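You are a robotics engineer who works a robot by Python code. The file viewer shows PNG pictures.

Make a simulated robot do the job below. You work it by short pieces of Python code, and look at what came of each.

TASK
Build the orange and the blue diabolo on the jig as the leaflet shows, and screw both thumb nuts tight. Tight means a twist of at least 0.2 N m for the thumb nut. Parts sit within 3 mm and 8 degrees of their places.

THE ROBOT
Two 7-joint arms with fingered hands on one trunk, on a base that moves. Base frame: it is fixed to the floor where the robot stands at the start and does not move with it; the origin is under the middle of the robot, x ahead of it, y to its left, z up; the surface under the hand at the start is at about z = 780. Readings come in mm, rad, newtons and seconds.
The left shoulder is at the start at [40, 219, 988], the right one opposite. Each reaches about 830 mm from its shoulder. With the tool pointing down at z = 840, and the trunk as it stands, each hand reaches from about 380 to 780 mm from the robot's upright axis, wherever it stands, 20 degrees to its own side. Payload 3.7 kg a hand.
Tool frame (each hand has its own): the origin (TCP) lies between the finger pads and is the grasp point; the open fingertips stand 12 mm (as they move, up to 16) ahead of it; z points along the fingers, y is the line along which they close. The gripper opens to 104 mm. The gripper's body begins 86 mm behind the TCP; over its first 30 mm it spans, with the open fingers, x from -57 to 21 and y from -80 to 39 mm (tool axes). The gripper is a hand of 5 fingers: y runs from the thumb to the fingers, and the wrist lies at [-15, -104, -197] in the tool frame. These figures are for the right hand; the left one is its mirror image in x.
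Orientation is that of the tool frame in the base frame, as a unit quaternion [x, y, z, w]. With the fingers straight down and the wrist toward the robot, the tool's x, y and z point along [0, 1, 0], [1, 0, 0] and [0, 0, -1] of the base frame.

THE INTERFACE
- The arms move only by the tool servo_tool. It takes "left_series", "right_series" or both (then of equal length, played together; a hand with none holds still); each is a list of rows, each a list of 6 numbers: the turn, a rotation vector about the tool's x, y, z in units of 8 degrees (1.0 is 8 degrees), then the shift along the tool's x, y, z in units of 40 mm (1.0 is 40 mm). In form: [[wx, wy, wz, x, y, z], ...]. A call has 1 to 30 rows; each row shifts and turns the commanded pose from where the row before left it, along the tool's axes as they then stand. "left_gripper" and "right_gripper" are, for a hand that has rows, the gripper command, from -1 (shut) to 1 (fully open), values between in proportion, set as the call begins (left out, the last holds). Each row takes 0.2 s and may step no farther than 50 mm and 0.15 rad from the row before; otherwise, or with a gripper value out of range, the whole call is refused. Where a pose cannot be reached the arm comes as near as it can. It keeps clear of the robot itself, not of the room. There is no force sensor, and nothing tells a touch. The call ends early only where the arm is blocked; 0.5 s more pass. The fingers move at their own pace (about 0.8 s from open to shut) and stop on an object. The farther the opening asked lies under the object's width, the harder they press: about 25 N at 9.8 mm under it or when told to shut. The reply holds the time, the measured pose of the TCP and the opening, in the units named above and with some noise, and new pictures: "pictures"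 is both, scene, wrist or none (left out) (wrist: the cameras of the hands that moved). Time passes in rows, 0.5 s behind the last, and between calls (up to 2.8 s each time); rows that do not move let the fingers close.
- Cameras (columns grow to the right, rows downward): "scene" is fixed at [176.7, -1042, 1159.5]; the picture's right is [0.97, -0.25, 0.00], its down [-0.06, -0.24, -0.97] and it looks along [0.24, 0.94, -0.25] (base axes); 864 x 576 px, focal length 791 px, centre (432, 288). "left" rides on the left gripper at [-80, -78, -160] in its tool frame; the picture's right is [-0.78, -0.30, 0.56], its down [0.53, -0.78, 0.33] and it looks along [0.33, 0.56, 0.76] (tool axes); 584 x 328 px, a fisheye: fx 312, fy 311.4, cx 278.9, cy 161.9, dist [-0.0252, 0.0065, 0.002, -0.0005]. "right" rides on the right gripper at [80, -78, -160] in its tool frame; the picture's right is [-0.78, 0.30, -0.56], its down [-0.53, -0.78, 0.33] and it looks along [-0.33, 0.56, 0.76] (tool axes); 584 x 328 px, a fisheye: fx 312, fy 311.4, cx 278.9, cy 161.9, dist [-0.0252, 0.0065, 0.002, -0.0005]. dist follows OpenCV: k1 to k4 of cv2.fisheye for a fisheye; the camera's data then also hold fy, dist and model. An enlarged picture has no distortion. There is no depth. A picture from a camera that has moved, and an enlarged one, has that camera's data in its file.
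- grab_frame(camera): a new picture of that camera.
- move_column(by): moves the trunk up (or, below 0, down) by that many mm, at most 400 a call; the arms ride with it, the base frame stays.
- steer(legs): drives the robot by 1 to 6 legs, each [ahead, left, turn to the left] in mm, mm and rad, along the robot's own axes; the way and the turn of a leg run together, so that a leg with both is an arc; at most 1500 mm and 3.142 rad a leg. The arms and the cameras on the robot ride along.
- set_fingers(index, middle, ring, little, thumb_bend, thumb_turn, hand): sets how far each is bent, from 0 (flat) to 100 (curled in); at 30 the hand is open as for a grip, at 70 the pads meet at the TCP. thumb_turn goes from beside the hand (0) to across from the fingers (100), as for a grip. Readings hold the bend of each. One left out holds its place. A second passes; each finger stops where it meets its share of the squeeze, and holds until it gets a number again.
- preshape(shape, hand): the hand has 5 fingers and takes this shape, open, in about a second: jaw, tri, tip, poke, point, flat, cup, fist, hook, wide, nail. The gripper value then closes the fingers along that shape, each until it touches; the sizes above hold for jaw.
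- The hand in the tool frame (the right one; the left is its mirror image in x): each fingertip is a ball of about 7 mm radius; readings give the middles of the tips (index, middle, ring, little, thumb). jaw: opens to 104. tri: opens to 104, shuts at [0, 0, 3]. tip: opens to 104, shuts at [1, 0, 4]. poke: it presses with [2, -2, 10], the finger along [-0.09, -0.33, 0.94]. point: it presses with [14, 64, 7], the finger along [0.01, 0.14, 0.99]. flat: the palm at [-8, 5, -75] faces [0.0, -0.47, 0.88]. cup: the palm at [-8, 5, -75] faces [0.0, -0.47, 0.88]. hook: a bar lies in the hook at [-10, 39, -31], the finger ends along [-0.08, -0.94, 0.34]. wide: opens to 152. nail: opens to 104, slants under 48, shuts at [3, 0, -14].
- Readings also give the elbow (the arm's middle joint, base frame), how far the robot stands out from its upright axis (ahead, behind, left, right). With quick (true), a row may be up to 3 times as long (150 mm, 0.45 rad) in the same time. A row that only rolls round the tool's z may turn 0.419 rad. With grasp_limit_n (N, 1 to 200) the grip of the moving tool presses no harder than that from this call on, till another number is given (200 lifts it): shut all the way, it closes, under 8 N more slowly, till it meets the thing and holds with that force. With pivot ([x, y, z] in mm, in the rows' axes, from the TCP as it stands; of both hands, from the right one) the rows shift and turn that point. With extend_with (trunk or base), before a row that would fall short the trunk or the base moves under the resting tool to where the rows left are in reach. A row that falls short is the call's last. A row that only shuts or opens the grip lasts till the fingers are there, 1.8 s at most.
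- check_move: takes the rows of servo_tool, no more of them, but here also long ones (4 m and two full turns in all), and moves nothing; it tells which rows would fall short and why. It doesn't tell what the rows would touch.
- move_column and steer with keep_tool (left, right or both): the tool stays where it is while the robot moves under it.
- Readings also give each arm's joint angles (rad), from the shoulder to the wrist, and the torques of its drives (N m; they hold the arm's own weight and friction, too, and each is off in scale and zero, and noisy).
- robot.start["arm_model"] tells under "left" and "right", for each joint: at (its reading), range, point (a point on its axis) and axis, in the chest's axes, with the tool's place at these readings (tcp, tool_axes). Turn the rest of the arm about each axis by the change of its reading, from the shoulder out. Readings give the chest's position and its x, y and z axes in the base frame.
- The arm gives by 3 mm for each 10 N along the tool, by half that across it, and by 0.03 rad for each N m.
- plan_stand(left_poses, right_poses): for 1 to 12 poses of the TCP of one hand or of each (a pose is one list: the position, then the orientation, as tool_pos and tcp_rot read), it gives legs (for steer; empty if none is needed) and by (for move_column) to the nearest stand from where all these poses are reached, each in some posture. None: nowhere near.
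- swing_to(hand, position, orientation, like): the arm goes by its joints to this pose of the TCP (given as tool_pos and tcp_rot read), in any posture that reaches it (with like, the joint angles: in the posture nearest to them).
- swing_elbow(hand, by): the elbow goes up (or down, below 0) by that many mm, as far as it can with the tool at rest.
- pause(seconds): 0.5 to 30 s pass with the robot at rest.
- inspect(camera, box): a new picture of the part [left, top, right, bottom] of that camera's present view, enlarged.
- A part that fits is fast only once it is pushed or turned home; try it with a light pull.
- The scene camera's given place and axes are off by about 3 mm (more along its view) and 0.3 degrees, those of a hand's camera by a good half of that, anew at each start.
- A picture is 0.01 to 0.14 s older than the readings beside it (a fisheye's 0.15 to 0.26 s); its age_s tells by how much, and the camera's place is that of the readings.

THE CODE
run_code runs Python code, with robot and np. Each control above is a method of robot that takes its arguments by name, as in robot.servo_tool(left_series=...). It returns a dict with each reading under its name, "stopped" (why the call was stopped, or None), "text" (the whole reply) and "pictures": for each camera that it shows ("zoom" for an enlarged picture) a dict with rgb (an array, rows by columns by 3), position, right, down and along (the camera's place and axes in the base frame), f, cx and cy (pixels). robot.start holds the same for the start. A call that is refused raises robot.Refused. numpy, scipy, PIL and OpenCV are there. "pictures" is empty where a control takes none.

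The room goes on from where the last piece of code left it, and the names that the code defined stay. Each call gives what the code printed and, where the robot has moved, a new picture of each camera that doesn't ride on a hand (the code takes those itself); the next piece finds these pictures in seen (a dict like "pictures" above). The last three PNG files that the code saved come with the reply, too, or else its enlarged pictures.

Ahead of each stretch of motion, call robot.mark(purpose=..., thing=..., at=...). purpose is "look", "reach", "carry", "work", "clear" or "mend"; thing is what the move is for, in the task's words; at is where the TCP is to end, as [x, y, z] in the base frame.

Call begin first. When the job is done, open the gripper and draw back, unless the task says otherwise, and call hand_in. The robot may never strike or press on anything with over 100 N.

Request:
begin()

```text
The code runs in /workdir/runs/start0.
time_s: 0.0
left_tool_pos: [571.3, 150.1, 1056.1]
left_tcp_rot: [0.707, 0.707, -0.001, -0.001]
left_width: 103.5
left_shape: jaw
left_bend: [30.0, 30.0, 30.0, 30.0, 30.0, 97.0]
left_fingertips: [[-6.6, 58.1, 2.9], [11.6, 59.6, 4.2], [28.7, 60.7, 0.2], [43.0, 56.4, -19.0], [1.2, -58.9, 1.8]]
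left_joint angles: [1.651, 0.321, -0.688, 1.335, 0.819, -1.995, 0.595]
left_joint torques: [15.02, -0.04, 4.44, 3.01, -0.32, 0.58, 0.23]
left_elbow: [341.5, 306.7, 1024.3]
right_tool_pos: [394.3, -310.7, 1047.0]
right_tcp_rot: [0.707, 0.707, 0.0, -0.001]
right_width: 103.6
right_shape: jaw
right_bend: [30.0, 30.0, 30.0, 30.0, 30.0, 97.0]
right_fingertips: [[6.1, 58.1, 3.1], [-11.2, 58.4, 4.4], [-28.1, 58.8, 0.0], [-43.3, 57.8, -19.2], [0.3, -58.9, 1.5]]
right_joint angles: [0.077, 2.187, 0.461, 1.962, 1.991, -1.213, 0.627]
right_joint torques: [4.87, 8.22, 5.1, -3.96, -0.52, 0.58, 0.11]
right_elbow: [42.7, -473.7, 1178.4]
trunk travel left (down, up): [-225.0, 246.0]
robot x, y, heading: [0.4, 2.2, -0.001]
stands out: [646.0, 428.0, 384.0, 553.0]
chest position: [0.2, -0.8, 987.0]
chest axes: [[1.0, 0.0, -0.001], [0.0, 1.0, 0.001], [0.001, -0.001, 1.0]]
at 0 s; pictures: scene
```

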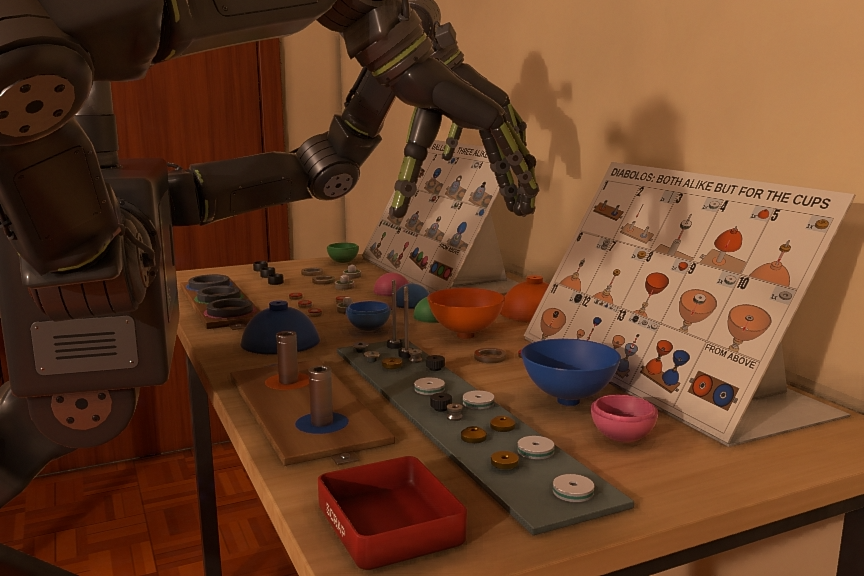

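```python
from PIL import Image
import cv2
print(robot.start.keys())
def save(p,name):
    Image.fromarray(p['rgb']).save(name)
r=robot.inspect(camera="scene", box=[510,150,864,450])
print(r['pictures'].keys(), r['pictures']['zoom']['rgb'].shape)
save(r['pictures']['zoom'],'a.png')
r=robot.grab_frame(camera="left"); save(r['pictures']['left'],'b.png')
r=robot.grab_frame(camera="right"); save(r['pictures']['right'],'c.png')
print({k:v for k,v in r['pictures']['right'].items() if k!='rgb'})
print(robot.start['arm_model'])
```

```text
dict_keys(['stopped', 'text', 'time_s', 'left_tool_pos', 'left_tcp_rot', 'left_width', 'left_shape', 'left_bend', 'left_fingertips', 'left_joint angles', 'left_joint torques', 'left_elbow', 'right_tool_pos', 'right_tcp_rot', 'right_width', 'right_shape', 'right_bend', 'right_fingertips', 'right_joint angles', 'right_joint torques', 'right_elbow', 'trunk travel left (down, up)', 'robot x, y, heading', 'stands out', 'chest position', 'chest axes', 'pictures', 'arm_model'])
dict_keys(['zoom']) (576, 864, 3)
{'position': array([ 317. , -231.8, 1208.2]), 'right': array([ 0.2973, -0.7765,  0.5555]), 'down': array([-0.7766, -0.5351, -0.3324]), 'along': array([ 0.5553, -0.3327, -0.7621]), 'f': 312.0, 'cx': 278.9, 'cy': 161.9, 'fy': 311.4, 'dist': array([-0.0252,  0.0065,  0.002 , -0.0005]), 'model': 'fisheye', 'age_s': 0.174}
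{'left': {'at': [1.65038, 0.32097, -0.68679, 1.3343, 0.81908, -1.99421, 0.59533], 'range': [[-1.15192, 2.96706], [-0.40143, 2.56563], [-2.56563, 2.56563], [0.03491, 2.51327], [-2.86234, 2.86234], [-2.00713, 2.00713], [-3.00197, 3.00197]], 'point': [[39.0, 151.6, 0.5], [39.0, 220.1, 0.4], [129.0, 250.1, 7.7], [341.8, 308.2, 40.3], [392.8, 269.3, 111.5], [463.5, 167.7, 267.4], [496.6, 167.7, 223.5]], 'axis': [[0.0, -1.0, 0.001], [-0.0804, 0.001, 0.9968], [-0.9458, -0.3156, -0.076], [0.2942, -0.7343, -0.6117], [-0.355, 0.5103, -0.7833], [-0.4473, -0.8285, -0.337], [-0.6025, 0.0007, 0.7981]], 'slides': [False, False, False, False, False, False, False], 'tcp': [568.1, 152.5, 70.3], 'tool_axes': [[-0.0003, 1.0, -0.0011], [1.0, 0.0003, 0.0009], [0.0009, -0.0011, -1.0]]}, 'right': {'at': [0.07627, 2.1869, 0.46024, 1.96227, 1.99072, -1.213, 0.62605], 'range': [[-1.15192, 2.96706], [-0.40143, 2.56563], [-2.56563, 2.56563], [0.03491, 2.51327], [-2.86234, 2.86234], [-2.00713, 2.00713], [-3.00197, 3.00197]], 'point': [[39.0, -149.7, 0.8], [39.0, -218.2, 0.8], [34.8, -295.8, 55.7], [42.2, -471.8, 192.4], [124.5, -433.5, 223.0], [287.1, -324.2, 258.4], [320.3, -324.2, 214.5]], 'axis': [[0.0, -1.0, 0.001], [-0.997, -0.0001, -0.0772], [-0.0446, -0.8156, 0.5769], [-0.4993, 0.5183, 0.6943], [0.8168, 0.5489, 0.1776], [0.4675, -0.8101, 0.3538], [0.6027, -0.0007, -0.798]], 'slides': [False, False, False, False, False, False, False], 'tcp': [391.8, -309.3, 61.2], 'tool_axes': [[0.0002, 1.0, -0.0007], [1.0, -0.0002, 0.0011], [0.0011, -0.0007, -1.0]]}}
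at 0 s; pictures: a.png, b.png, c.png
```

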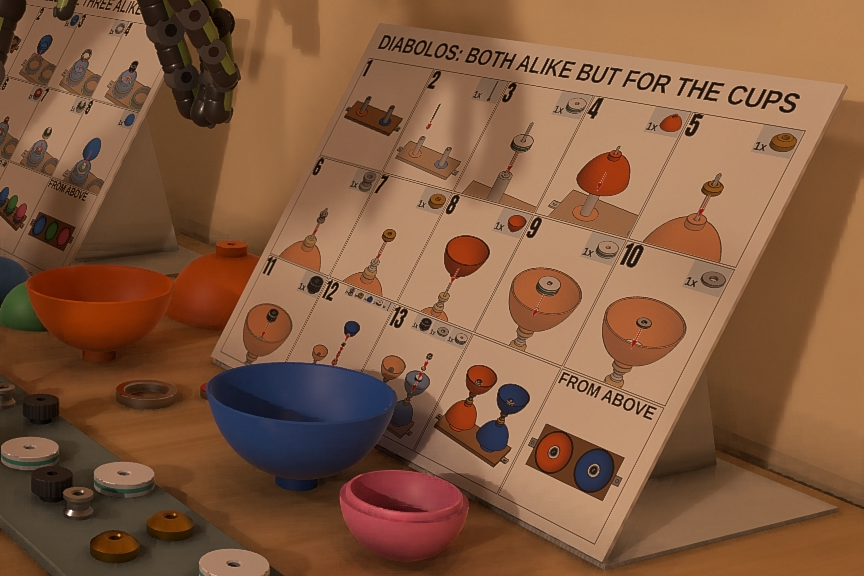

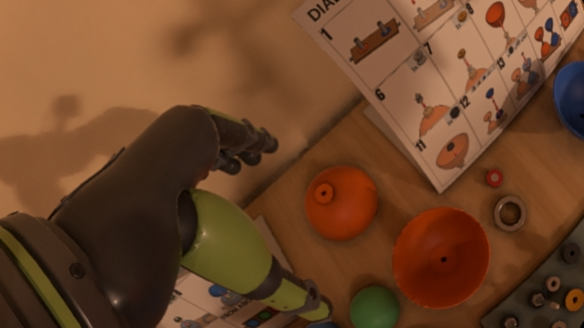

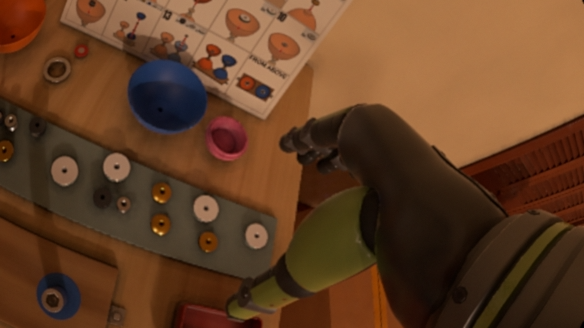

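```python
def zoom(cam,box,name=None):
    r=robot.inspect(camera=cam, box=box); p=r['pictures']['zoom']
    if name: save(p,name)
    return p
zoom('scene',[580,165,724,261],'a.png');zoom('scene',[700,185,844,281],'b.png');zoom('scene',[540,230,684,326],'c.png')
```

```text
at 0 s; pictures: a.png, b.png, c.png
```

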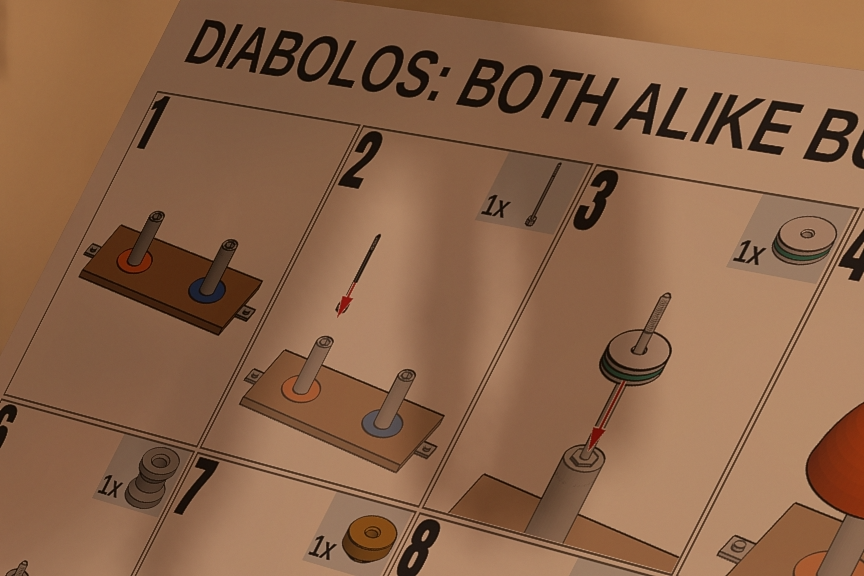

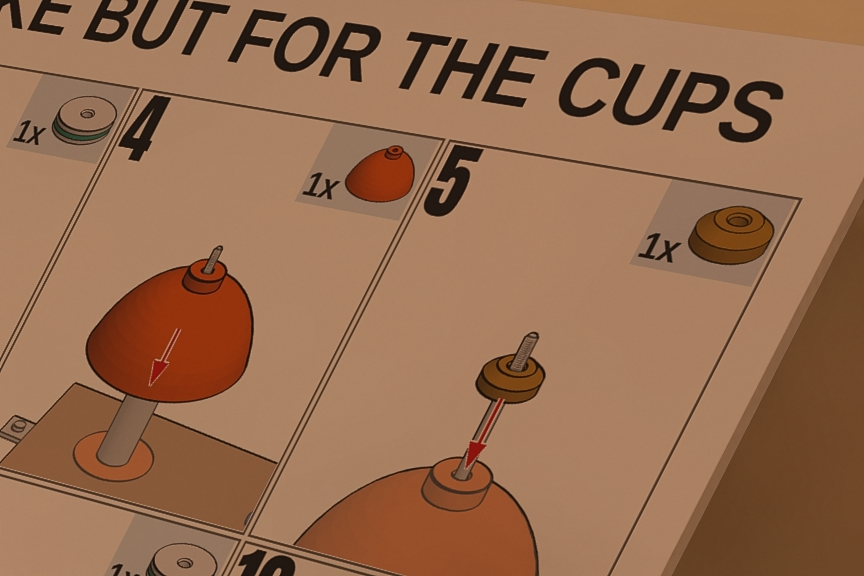

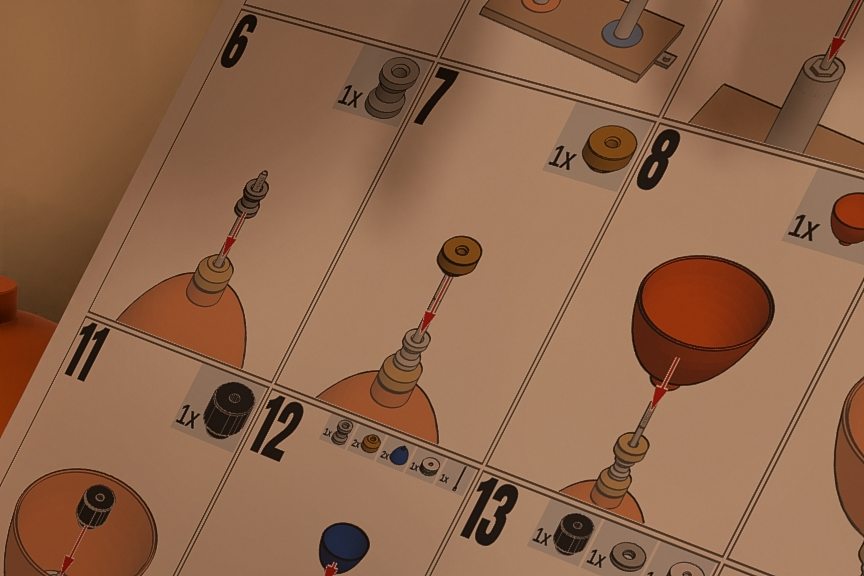

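```python
zoom('scene',[660,250,804,346],'a.png');zoom('scene',[525,280,669,376],'b.png');zoom('scene',[630,325,774,421],'c.png')
```

```text
at 0 s; pictures: a.png, b.png, c.png
```

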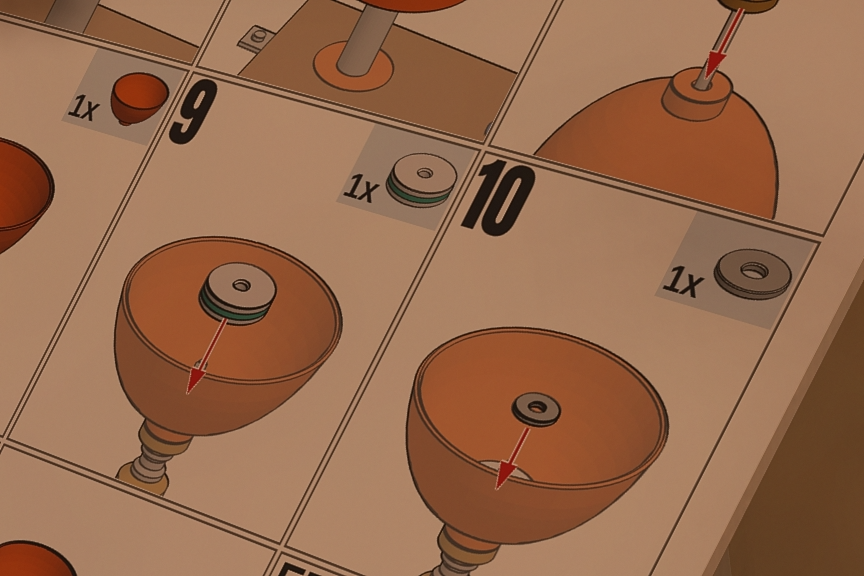

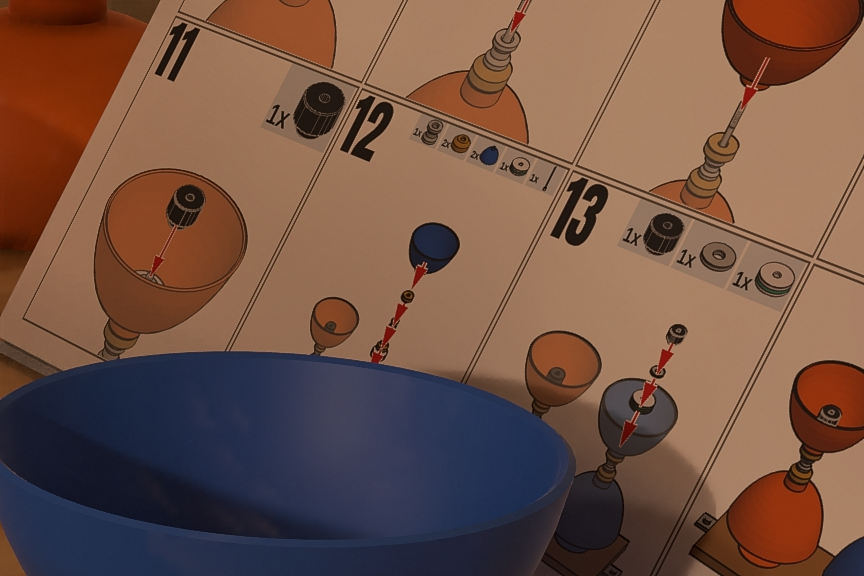

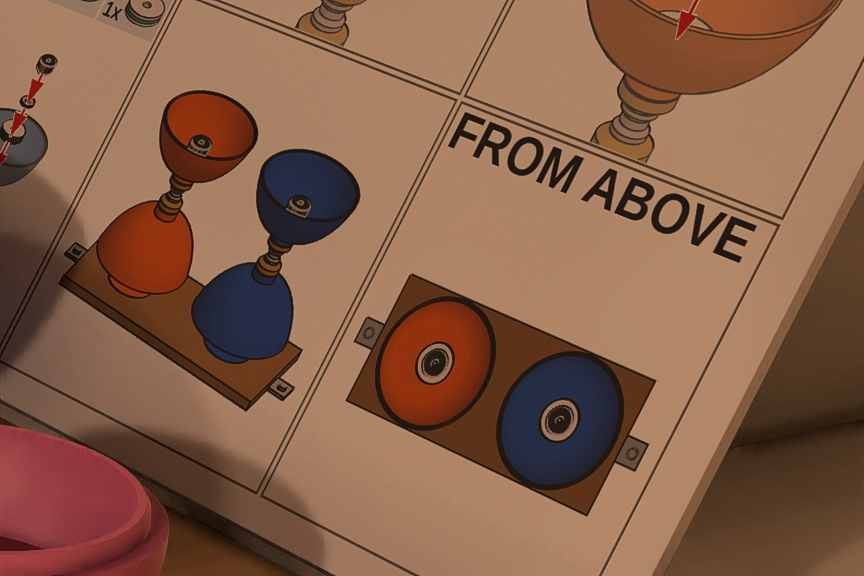

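```python
zoom('scene',[325,280,469,376],'a.png');zoom('scene',[390,360,534,456],'b.png');zoom('scene',[250,320,415,450],'c.png')
```

```text
at 0 s; pictures: a.png, b.png, c.png
```

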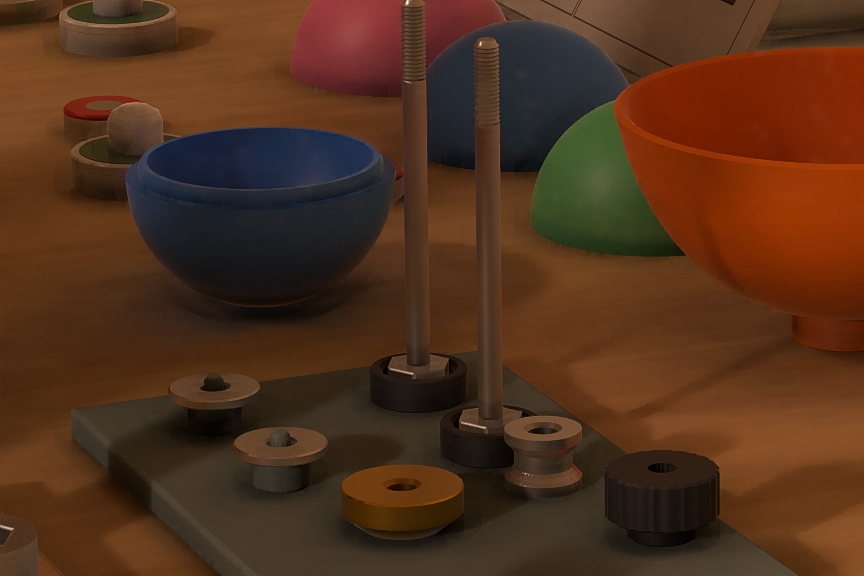

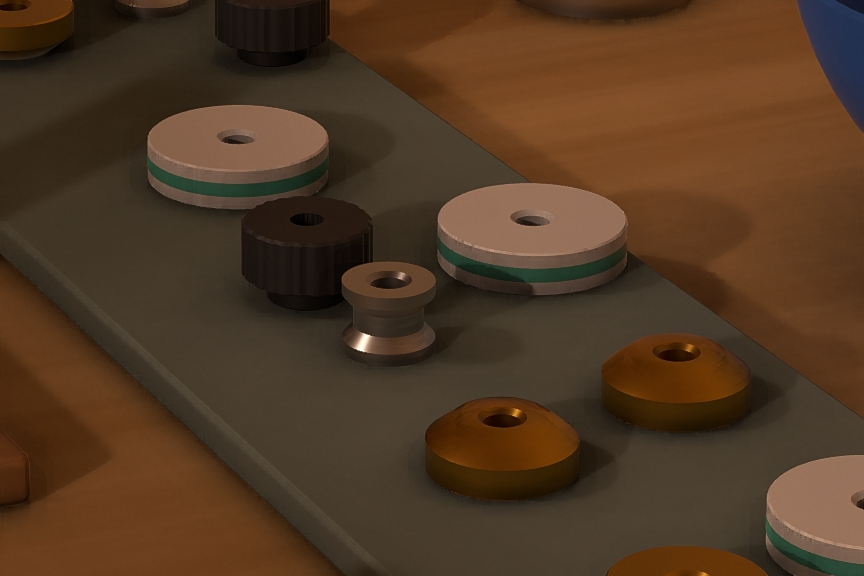

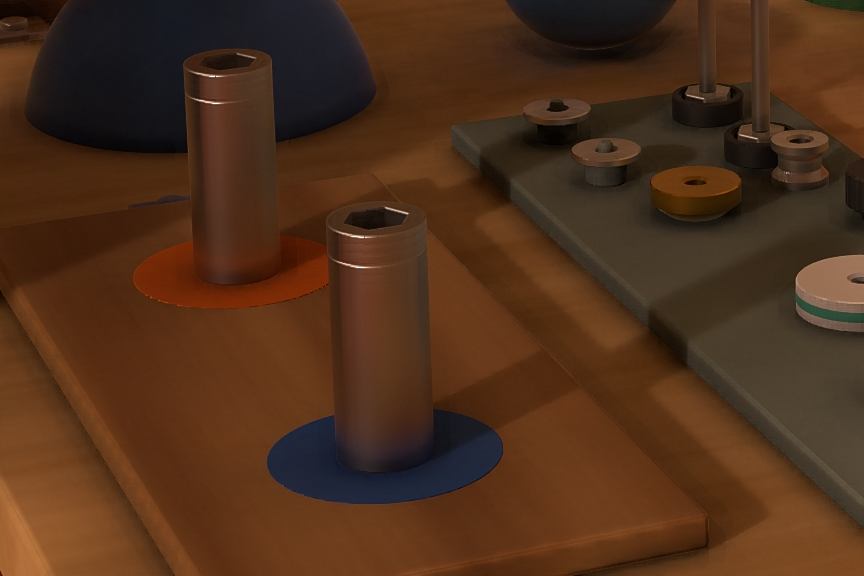

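```python
zoom('scene',[450,405,630,525],'a.png');zoom('scene',[335,320,443,392],'b.png');zoom('scene',[170,230,410,390],'c.png')
```

```text
at 0 s; pictures: a.png, b.png, c.png
```

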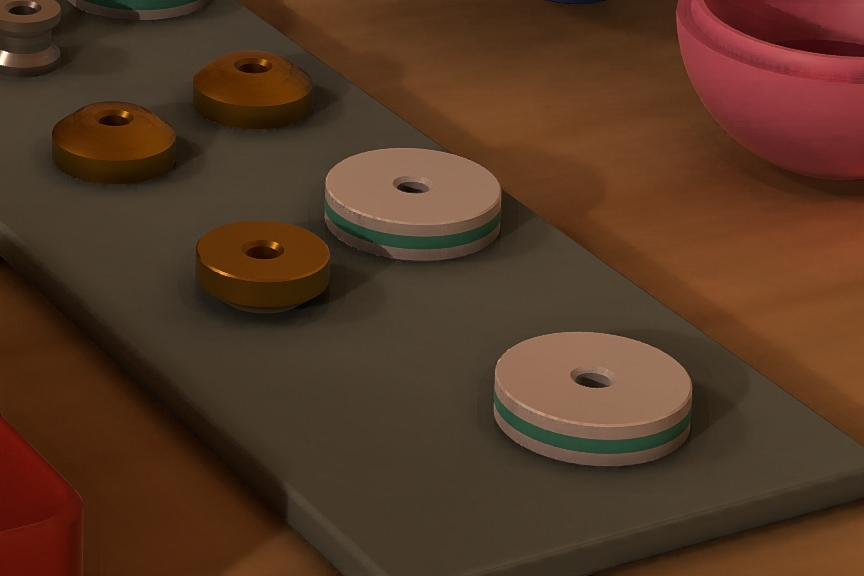

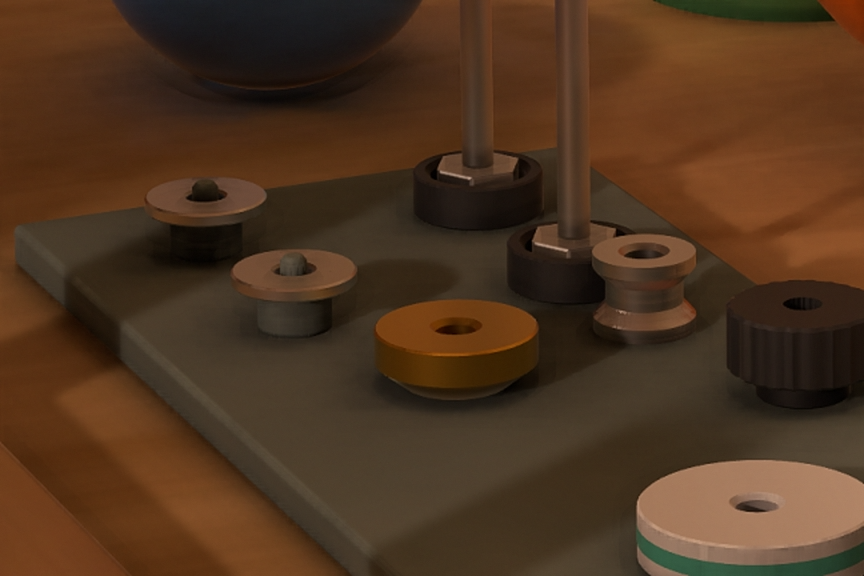

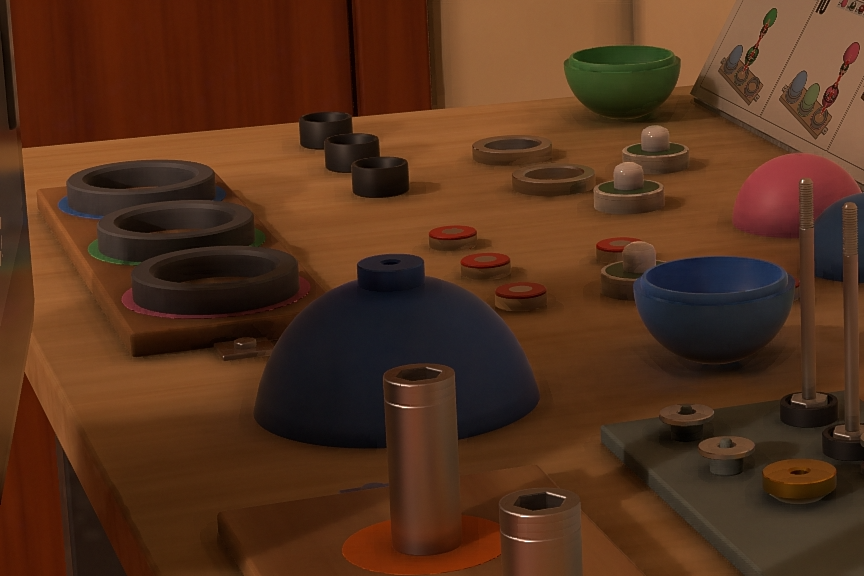

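```python
Z={}
Z['r1']=zoom('right',[0,90,150,190],'a.png');Z['r2']=zoom('right',[130,160,280,260],'b.png');Z['r3']=zoom('right',[0,228,150,328],'c.png')
for k in Z: print({a:b for a,b in Z[k].items() if a!='rgb'}, Z[k]['rgb'].shape)
```

```text
{'position': array([ 317. , -231.8, 1208.2]), 'right': array([ 0.2973, -0.7765,  0.5555]), 'down': array([-0.7766, -0.5351, -0.3324]), 'along': array([ 0.5553, -0.3327, -0.7621]), 'f': 663.9, 'cx': 876.8, 'cy': 361.9, 'age_s': 0.174} (584, 584, 3)
{'position': array([ 317. , -231.8, 1208.2]), 'right': array([ 0.2973, -0.7765,  0.5555]), 'down': array([-0.7766, -0.5351, -0.3324]), 'along': array([ 0.5553, -0.3327, -0.7621]), 'f': 1069.7, 'cx': 580.0, 'cy': 104.0, 'age_s': 0.174} (584, 584, 3)
{'position': array([ 317. , -231.8, 1208.2]), 'right': array([ 0.2973, -0.7765,  0.5555]), 'down': array([-0.7766, -0.5351, -0.3324]), 'along': array([ 0.5553, -0.3327, -0.7621]), 'f': 538.6, 'cx': 825.1, 'cy': -16.6, 'age_s': 0.174} (584, 584, 3)
at 0 s; pictures: a.png, b.png, c.png
```

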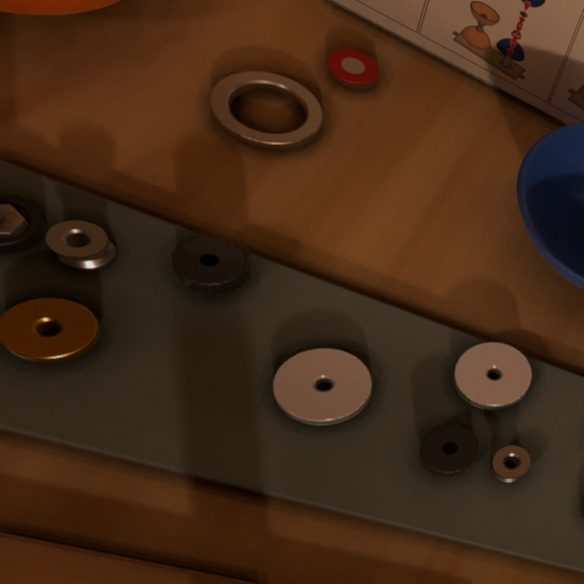

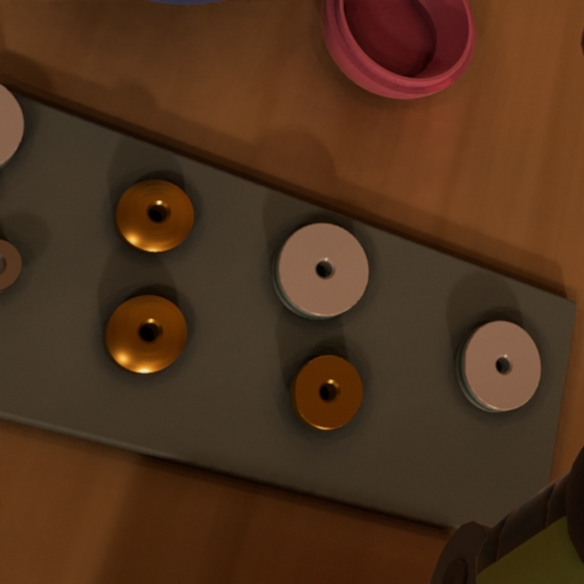

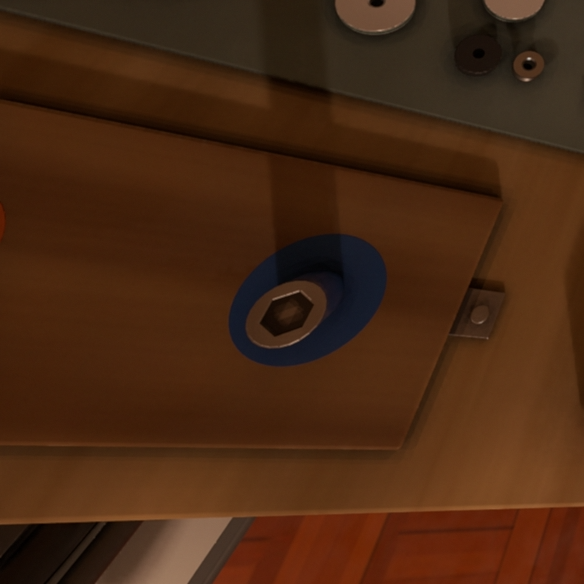

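```python
Z['l1']=zoom('left',[464,228,584,328],'a.png');Z['l2']=zoom('left',[290,150,530,320],'b.png');Z['l3']=zoom('left',[300,0,584,200],'c.png')
for k in ['l1','l2','l3']: print({a:b for a,b in Z[k].items() if a!='rgb'}, Z[k]['rgb'].shape)
print({a:b for a,b in robot.start['pictures']['scene'].items() if a!='rgb'})
```

```text
{'position': array([ 492.5,   70.1, 1216.3]), 'right': array([-0.2957, -0.7761, -0.557 ]), 'down': array([-0.7783,  0.5338, -0.3308]), 'along': array([ 0.554 ,  0.3357, -0.7618]), 'f': 308.0, 'cx': -76.7, 'cy': -76.7, 'age_s': 0.224} (584, 584, 3)
{'position': array([ 492.5,   70.1, 1216.3]), 'right': array([-0.2957, -0.7761, -0.557 ]), 'down': array([-0.7783,  0.5338, -0.3308]), 'along': array([ 0.554 ,  0.3357, -0.7618]), 'f': 490.0, 'cx': -17.7, 'cy': 114.4, 'age_s': 0.224} (584, 584, 3)
{'position': array([ 492.5,   70.1, 1216.3]), 'right': array([-0.2957, -0.7761, -0.557 ]), 'down': array([-0.7783,  0.5338, -0.3308]), 'along': array([ 0.554 ,  0.3357, -0.7618]), 'f': 249.7, 'cx': 48.3, 'cy': 535.3, 'age_s': 0.224} (584, 584, 3)
{'position': array([  176.7, -1042. ,  1159.5]), 'right': array([ 0.968, -0.251,  0.   ]), 'down': array([-0.0625, -0.2408, -0.9686]), 'along': array([ 0.2431,  0.9375, -0.2488]), 'f': 791.3, 'cx': 432.0, 'cy': 288.0, 'age_s': 0.099}
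at 0 s; pictures: a.png, b.png, c.png
```

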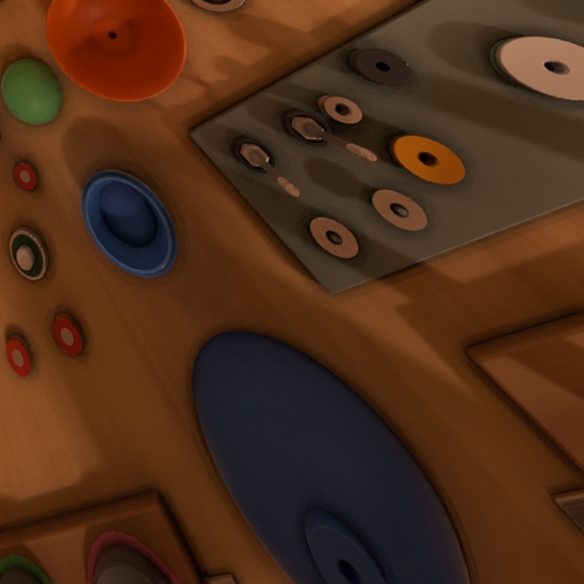

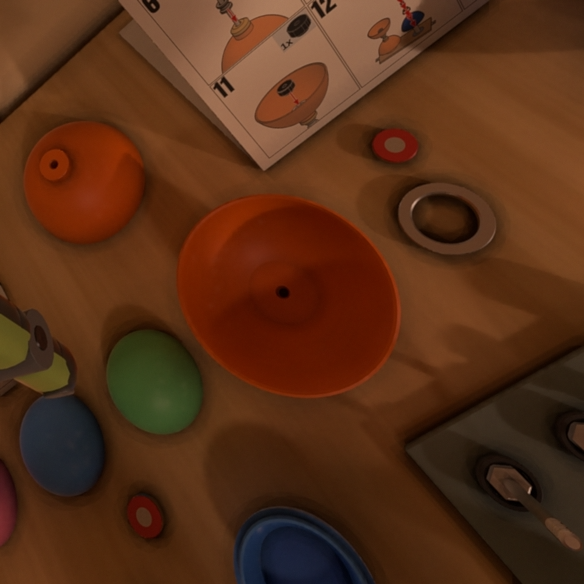

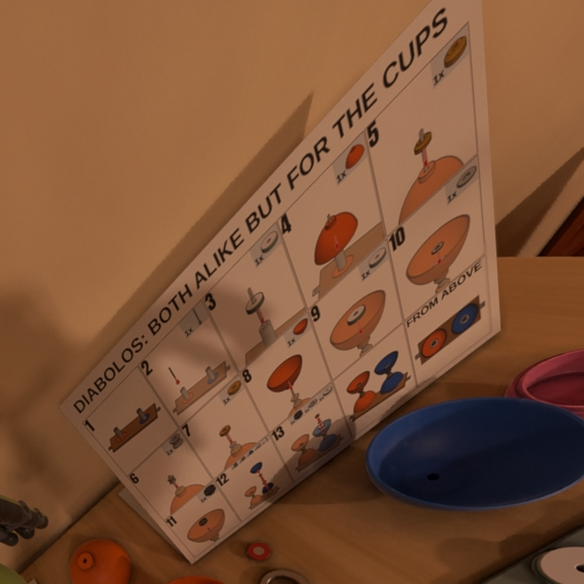

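```python
from scipy.spatial.transform import Rotation as Rot
from scipy.optimize import least_squares
from scipy import ndimage as ndi
np.set_printoptions(precision=2,suppress=True,linewidth=160)
def camR(p):
    M=np.array([p['right'],p['down'],p['along']],float)
    u,s,vt=np.linalg.svd(M); return u@vt
def proj(p,X):
    X=np.asarray(X,float); c=(X-p['position'])@camR(p).T
    if p.get('model')=='fisheye':
        r=np.hypot(c[...,0],c[...,1]); th=np.arctan2(r,c[...,2]); k=p['dist']
        td=th*(1+k[0]*th**2+k[1]*th**4+k[2]*th**6+k[3]*th**8)
        return np.stack([p['f']*td*c[...,0]/r+p['cx'],p['fy']*td*c[...,1]/r+p['cy']],-1)
    return np.stack([p['f']*c[...,0]/c[...,2]+p['cx'],p['f']*c[...,1]/c[...,2]+p['cy']],-1)
def ray(p,uv):
    if p.get('model')=='fisheye':
        a=np.array([(uv[0]-p['cx'])/p['f'],(uv[1]-p['cy'])/p['fy']]); td=np.linalg.norm(a); th=td;k=p['dist']
        for i in range(20): th=td/(1+k[0]*th**2+k[1]*th**4+k[2]*th**6+k[3]*th**8)
        d=np.r_[a/td*np.sin(th),np.cos(th)]
    else:
        d=np.array([(uv[0]-p['cx'])/p['f'],(uv[1]-p['cy'])/p['f'],1])
    d=camR(p).T@d; return d/np.linalg.norm(d)
def onz(p,uv,z):
    d=ray(p,uv); return p['position']+d*(z-p['position'][2])/d[2]
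def tri(obs):
    A=np.zeros((3,3));b=np.zeros(3)
    for p,uv in obs:
        d=ray(p,uv);M=np.eye(3)-np.outer(d,d);A+=M;b+=M@p['position']
    X=np.linalg.solve(A,b)
    res=[np.linalg.norm(np.cross(X-p['position'],ray(p,uv))) for p,uv in obs]
    return X,np.array(res)
Z['s1']=zoom('scene',[325,280,469,376]);Z['s2']=zoom('scene',[390,360,534,456]);Z['s3']=zoom('scene',[250,320,415,450]);Z['s4']=zoom('scene',[450,405,630,525]);Z['s5']=zoom('scene',[170,230,410,390])
for k in ['s1','s2','s3','s4','s5']: print(k,Z[k]['f'],Z[k]['cx'],Z[k]['cy'])
obs={
'disc1':[('s2',(237,136)),('r1',(324,384)),('l1',(556,67))],
'disc2':[('s2',(531,217)),('r1',(494,374))],
'disc3':[('s4',(412,184)),('r2',(324,268))],
'disc4':[('s4',(592,377)),('r2',(503,365))],
'coneU1':[('s2',(503,416)),('r2',(149,330))],
'coneU2':[('s2',(677,351)),('r2',(158,211))],
'coneD1':[('s1',(402,485)),('r1',(48,327)),('l1',(428,159))],
'coneD2':[('s4',(263,249)),('r2',(329,391))],
'spool1':[('s1',(543,429)),('r1',(78,240)),('l1',(342,109))],
'spool2':[('s2',(389,279)),('r1',(511,462))],
'nut1':[('s1',(661,467)),('r1',(209,260)),('l1',(382,67))],
'nut2':[('s2',(306,218)),('r1',(450,448))],
'wash1':[('s1',(214,387)),('l1',(334,237))],
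'wash2':[('s1',(280,442)),('l1',(399,209))],
'bolt1':[('s1',(415,-2)),('l1',(293,191))],
'bolt2':[('s1',(486,40)),('l1',(370,155))],
'postB':[('s3',(377,218)),('r3',(286,314))],
'cupBd':[('s5',(391,262)),('l1',(347,570))],
}
P0={}
for k,o in obs.items():
    X,res=tri([(Z[a],uv) for a,uv in o]); P0[k]=X; print(k,X,res)
```

```text
s1 4747.6 642.0 48.0
s2 4747.6 252.0 -432.0
s3 3506.0 872.9 -141.8
s4 3798.1 -86.4 -561.6
s5 2848.6 943.2 208.8
disc1 [ 409.08 -134.45  796.96] [1.31 2.01 1.49]
disc2 [ 456.17 -191.72  795.49] [0.99 0.99]
disc3 [ 474.71 -331.16  795.97] [1.33 1.33]
disc4 [ 476.33 -421.3   796.26] [1.26 1.26]
coneU1 [ 421.62 -283.32  796.59] [1.17 1.17]
coneU2 [ 461.88 -263.93  796.7 ] [1.24 1.24]
coneD1 [379.61 -43.57 797.48] [1.48 2.15 1.59]
coneD2 [ 431.86 -354.62  796.99] [1.24 1.24]
spool1 [416.82 -25.19 801.19] [1.17 1.69 1.13]
spool2 [ 416.23 -226.36  800.41] [0.84 0.84]
nut1 [434.85 -64.16 803.74] [1.31 1.98 1.42]
nut2 [ 407.8  -197.72  802.55] [1.16 1.16]
wash1 [348.94  34.53 796.76] [0.61 0.61]
wash2 [357.14  -9.95 796.96] [0.39 0.39]
bolt1 [401.61  44.71 887.33] [0.5 0.5]
bolt2 [409.37  -0.17 887.39] [0.11 0.11]
postB [ 265.29 -204.54  851.93] [0.48 0.48]
cupBd [241.33 135.8  839.72] [0.63 0.63]
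at 0 s; pictures: 025_zoom.png, 026_zoom.png, 027_zoom.png
```

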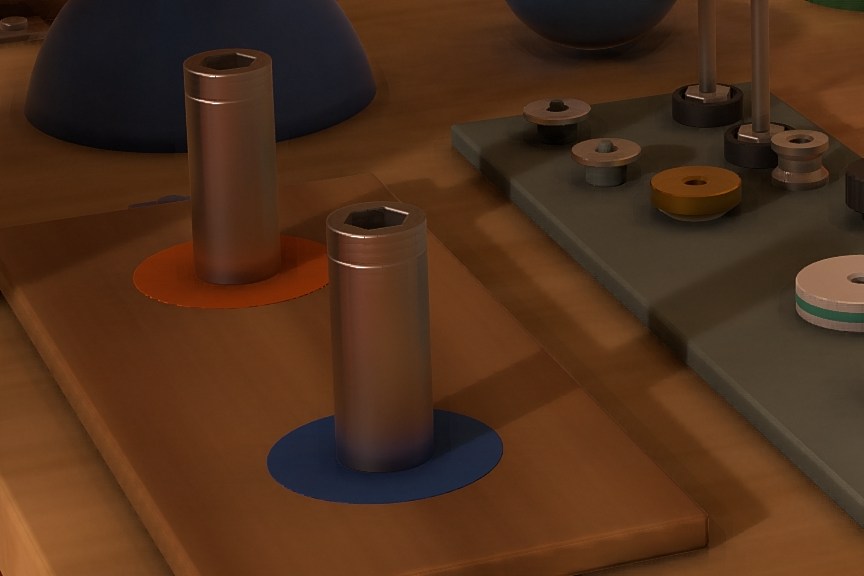

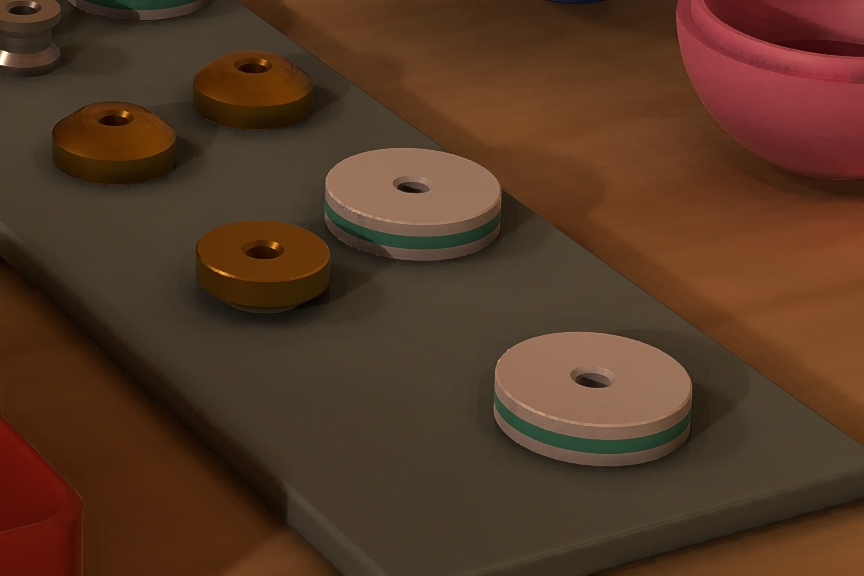

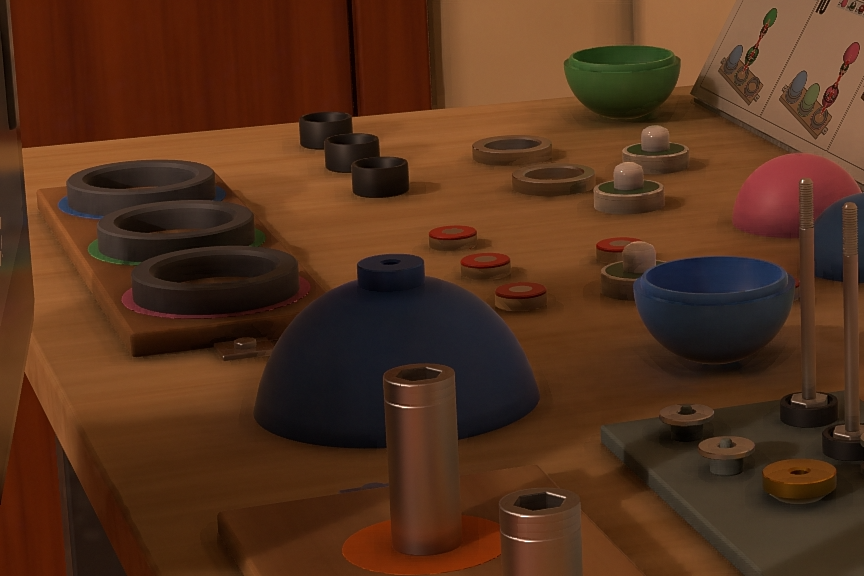

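```python
Z['s6']=zoom('scene',[262,322,352,382],'a.png');Z['s7']=zoom('scene',[415,260,571,364],'b.png');Z['s8']=zoom('scene',[505,325,661,429],'c.png')
```

```text
at 0 s; pictures: a.png, b.png, c.png
```

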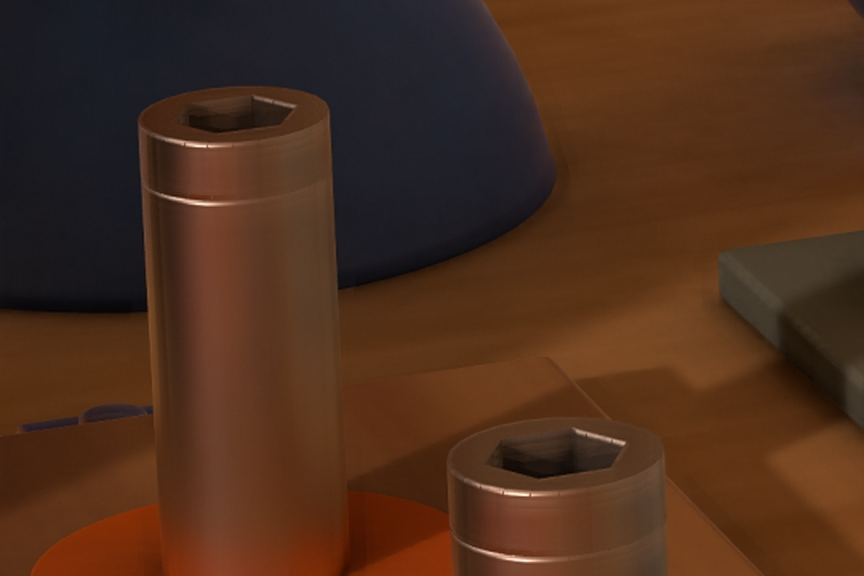

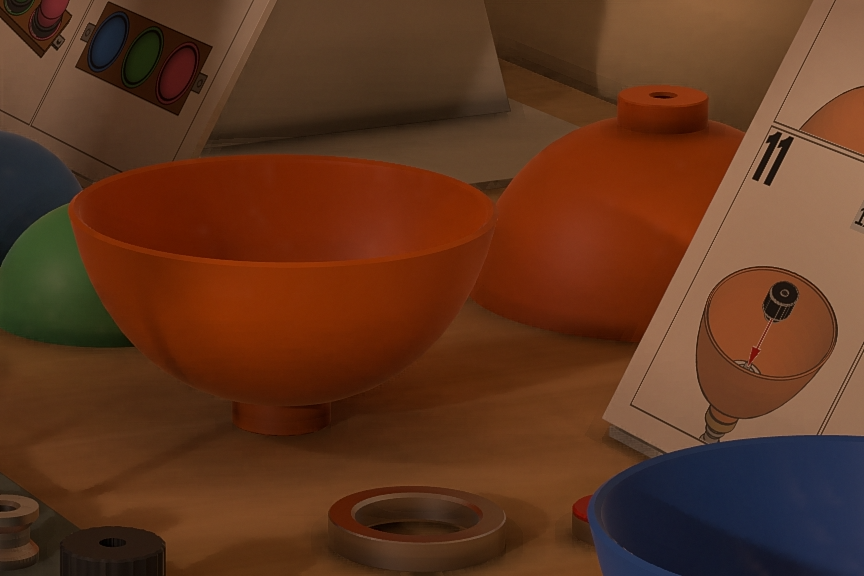

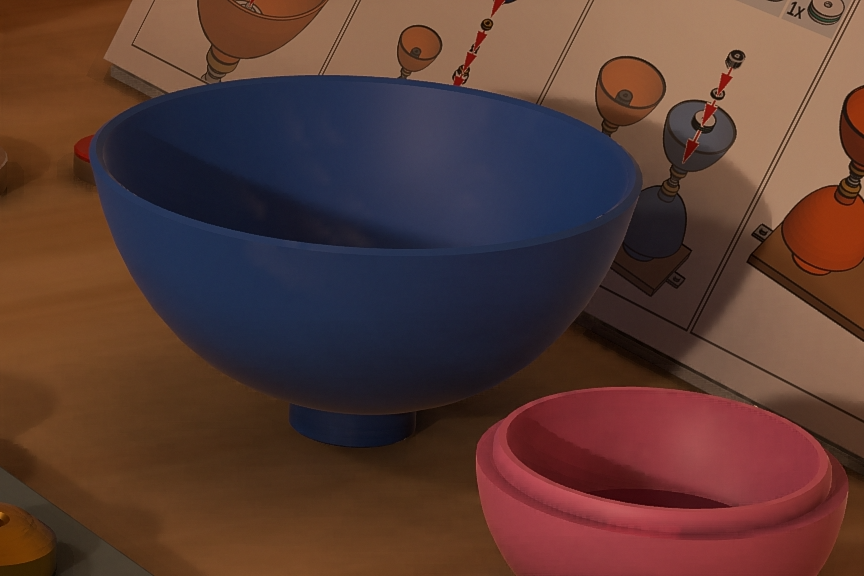

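```python
Z['s9']=zoom('scene',[330,40,600,220],'a.png');Z['r4']=zoom('right',[35,272,85,322],'b.png');Z['l4']=zoom('left',[520,270,580,328],'c.png')
```

```text
at 0 s; pictures: a.png, b.png, c.png
```

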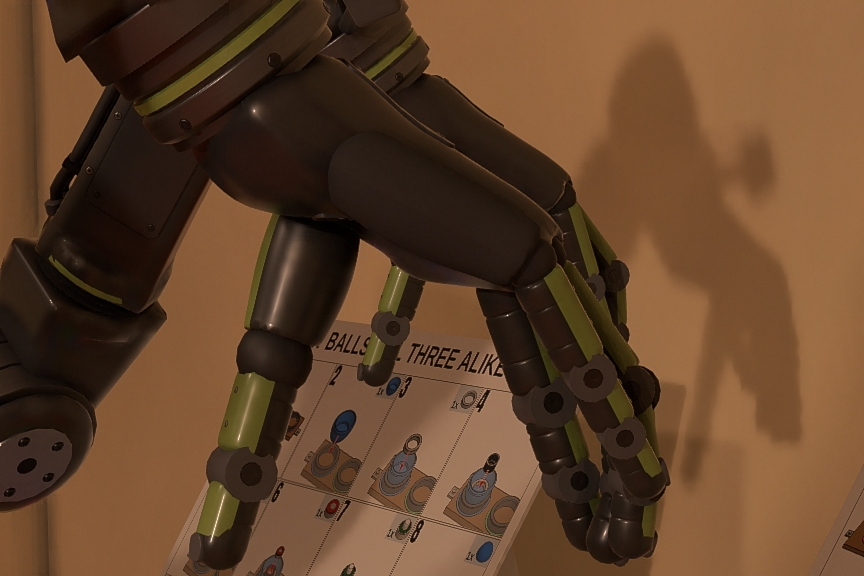

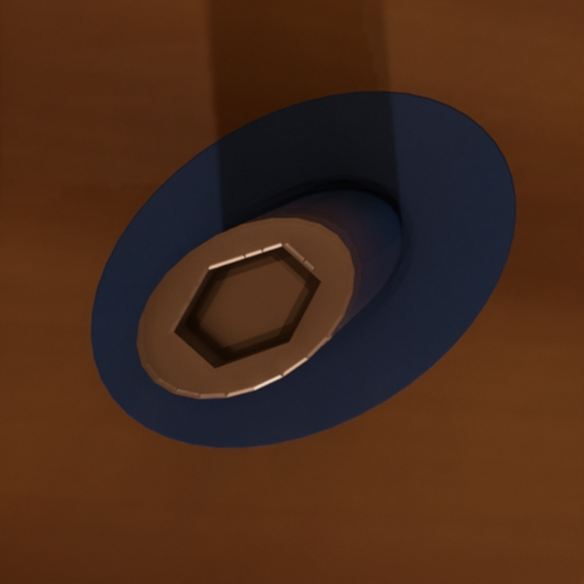

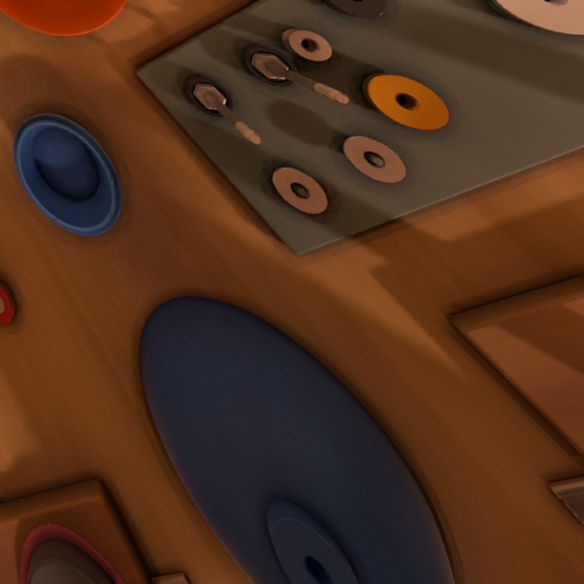

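```python
def rect(p,c,half=20,n=400):
    g=(np.arange(n)-(n-1)/2)*2*half/n
    X=np.zeros((n,n,3));X[...,0]=c[0]-g[:,None];X[...,1]=c[1]-g[None,:];X[...,2]=c[2]
    uv=proj(p,X).astype(np.float32)
    return cv2.remap(p['rgb'],uv[...,0]-.5,uv[...,1]-.5,cv2.INTER_CUBIC)
def bright(im,g=0.65):
    return (255*(im/255.)**g).astype(np.uint8)
def fitcircle(p,pts,z,r=None):
    Q=np.array([onz(p,u,z) for u in pts])[:,:2]
    f=lambda v:np.linalg.norm(Q-v[:2],axis=1)-(v[2] if r is None else r)
    s=least_squares(f,np.r_[Q.mean(0),20]); return s.x,s.fun
print('postO',onz(Z['s6'],(234,113),852), 'postB',onz(Z['s6'],(556,454),852))
print('cupOu rim',fitcircle(Z['s7'],[(68,206),(497,212),(280,154),(285,268),(150,167),(400,256)],840))
print('cupOu base',onz(Z['s7'],(282,421),780))
print('cupOu hole',onz(Z['l2'],(282,292),794))
print('cupOu rim l',fitcircle(Z['l2'],[(177,272),(401,315),(268,194),(308,397)],840))
print('cupOd',tri([(Z['s7'],(663,96)),(Z['l2'],(53,164))]))
print('cupBu rim',fitcircle(Z['s8'],[(89,152),(642,179),(330,74),(400,255)],840))
print('cupBu base',onz(Z['s8'],(352,425),780))
Z['l5']=zoom('left',[520,260,556,290]); Z['r5']=zoom('right',[0,105,30,135]); Z['s10']=zoom('scene',[370,325,430,365])
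ims=[rect(Z['s6'],onz(Z['s6'],(234,113),852),15,300),rect(Z['s6'],onz(Z['s6'],(556,454),852),15,300),rect(Z['r4'],onz(Z['r4'],(247,306),852),15,300)]
b1=np.r_[P0['bolt1'][:2],796];b2=np.r_[P0['bolt2'][:2],796]
ims2=[rect(Z['s10'],b1,15,300),rect(Z['s10'],b2,15,300),rect(Z['r5'],b2,15,300)]
ims3=[rect(Z['l5'],b1,15,300),rect(Z['l5'],b2,15,300),rect(Z['r5'],b1,15,300)]
Image.fromarray(bright(np.vstack([np.hstack(ims),np.hstack(ims2),np.hstack(ims3)]))).save('a.png')
save(Z['l5'],'b.png');save(Z['s10'],'c.png')
```

```text
postO [238.59 -63.63 852.  ] postB [ 264.61 -204.71  852.  ]
cupOu rim (array([524.78,  91.23,  59.71]), array([ 0.18,  0.31,  1.13,  1.67, -1.38, -1.9 ]))
cupOu base [523.18  83.55 780.  ]
cupOu hole [523.98  88.92 794.  ]
cupOu rim l (array([523.8 ,  88.5 ,  60.12]), array([ 0.08,  0.1 , -0.09, -0.1 ]))
cupOd (array([678.13, 189.52, 839.93]), array([0.28, 0.28]))
cupBu rim (array([ 572.  , -194.17,   60.49]), array([-0.21, -0.22,  0.2 ,  0.23]))
cupBu base [ 569.08 -201.23  780.  ]
at 0 s; pictures: a.png, b.png, c.png
```

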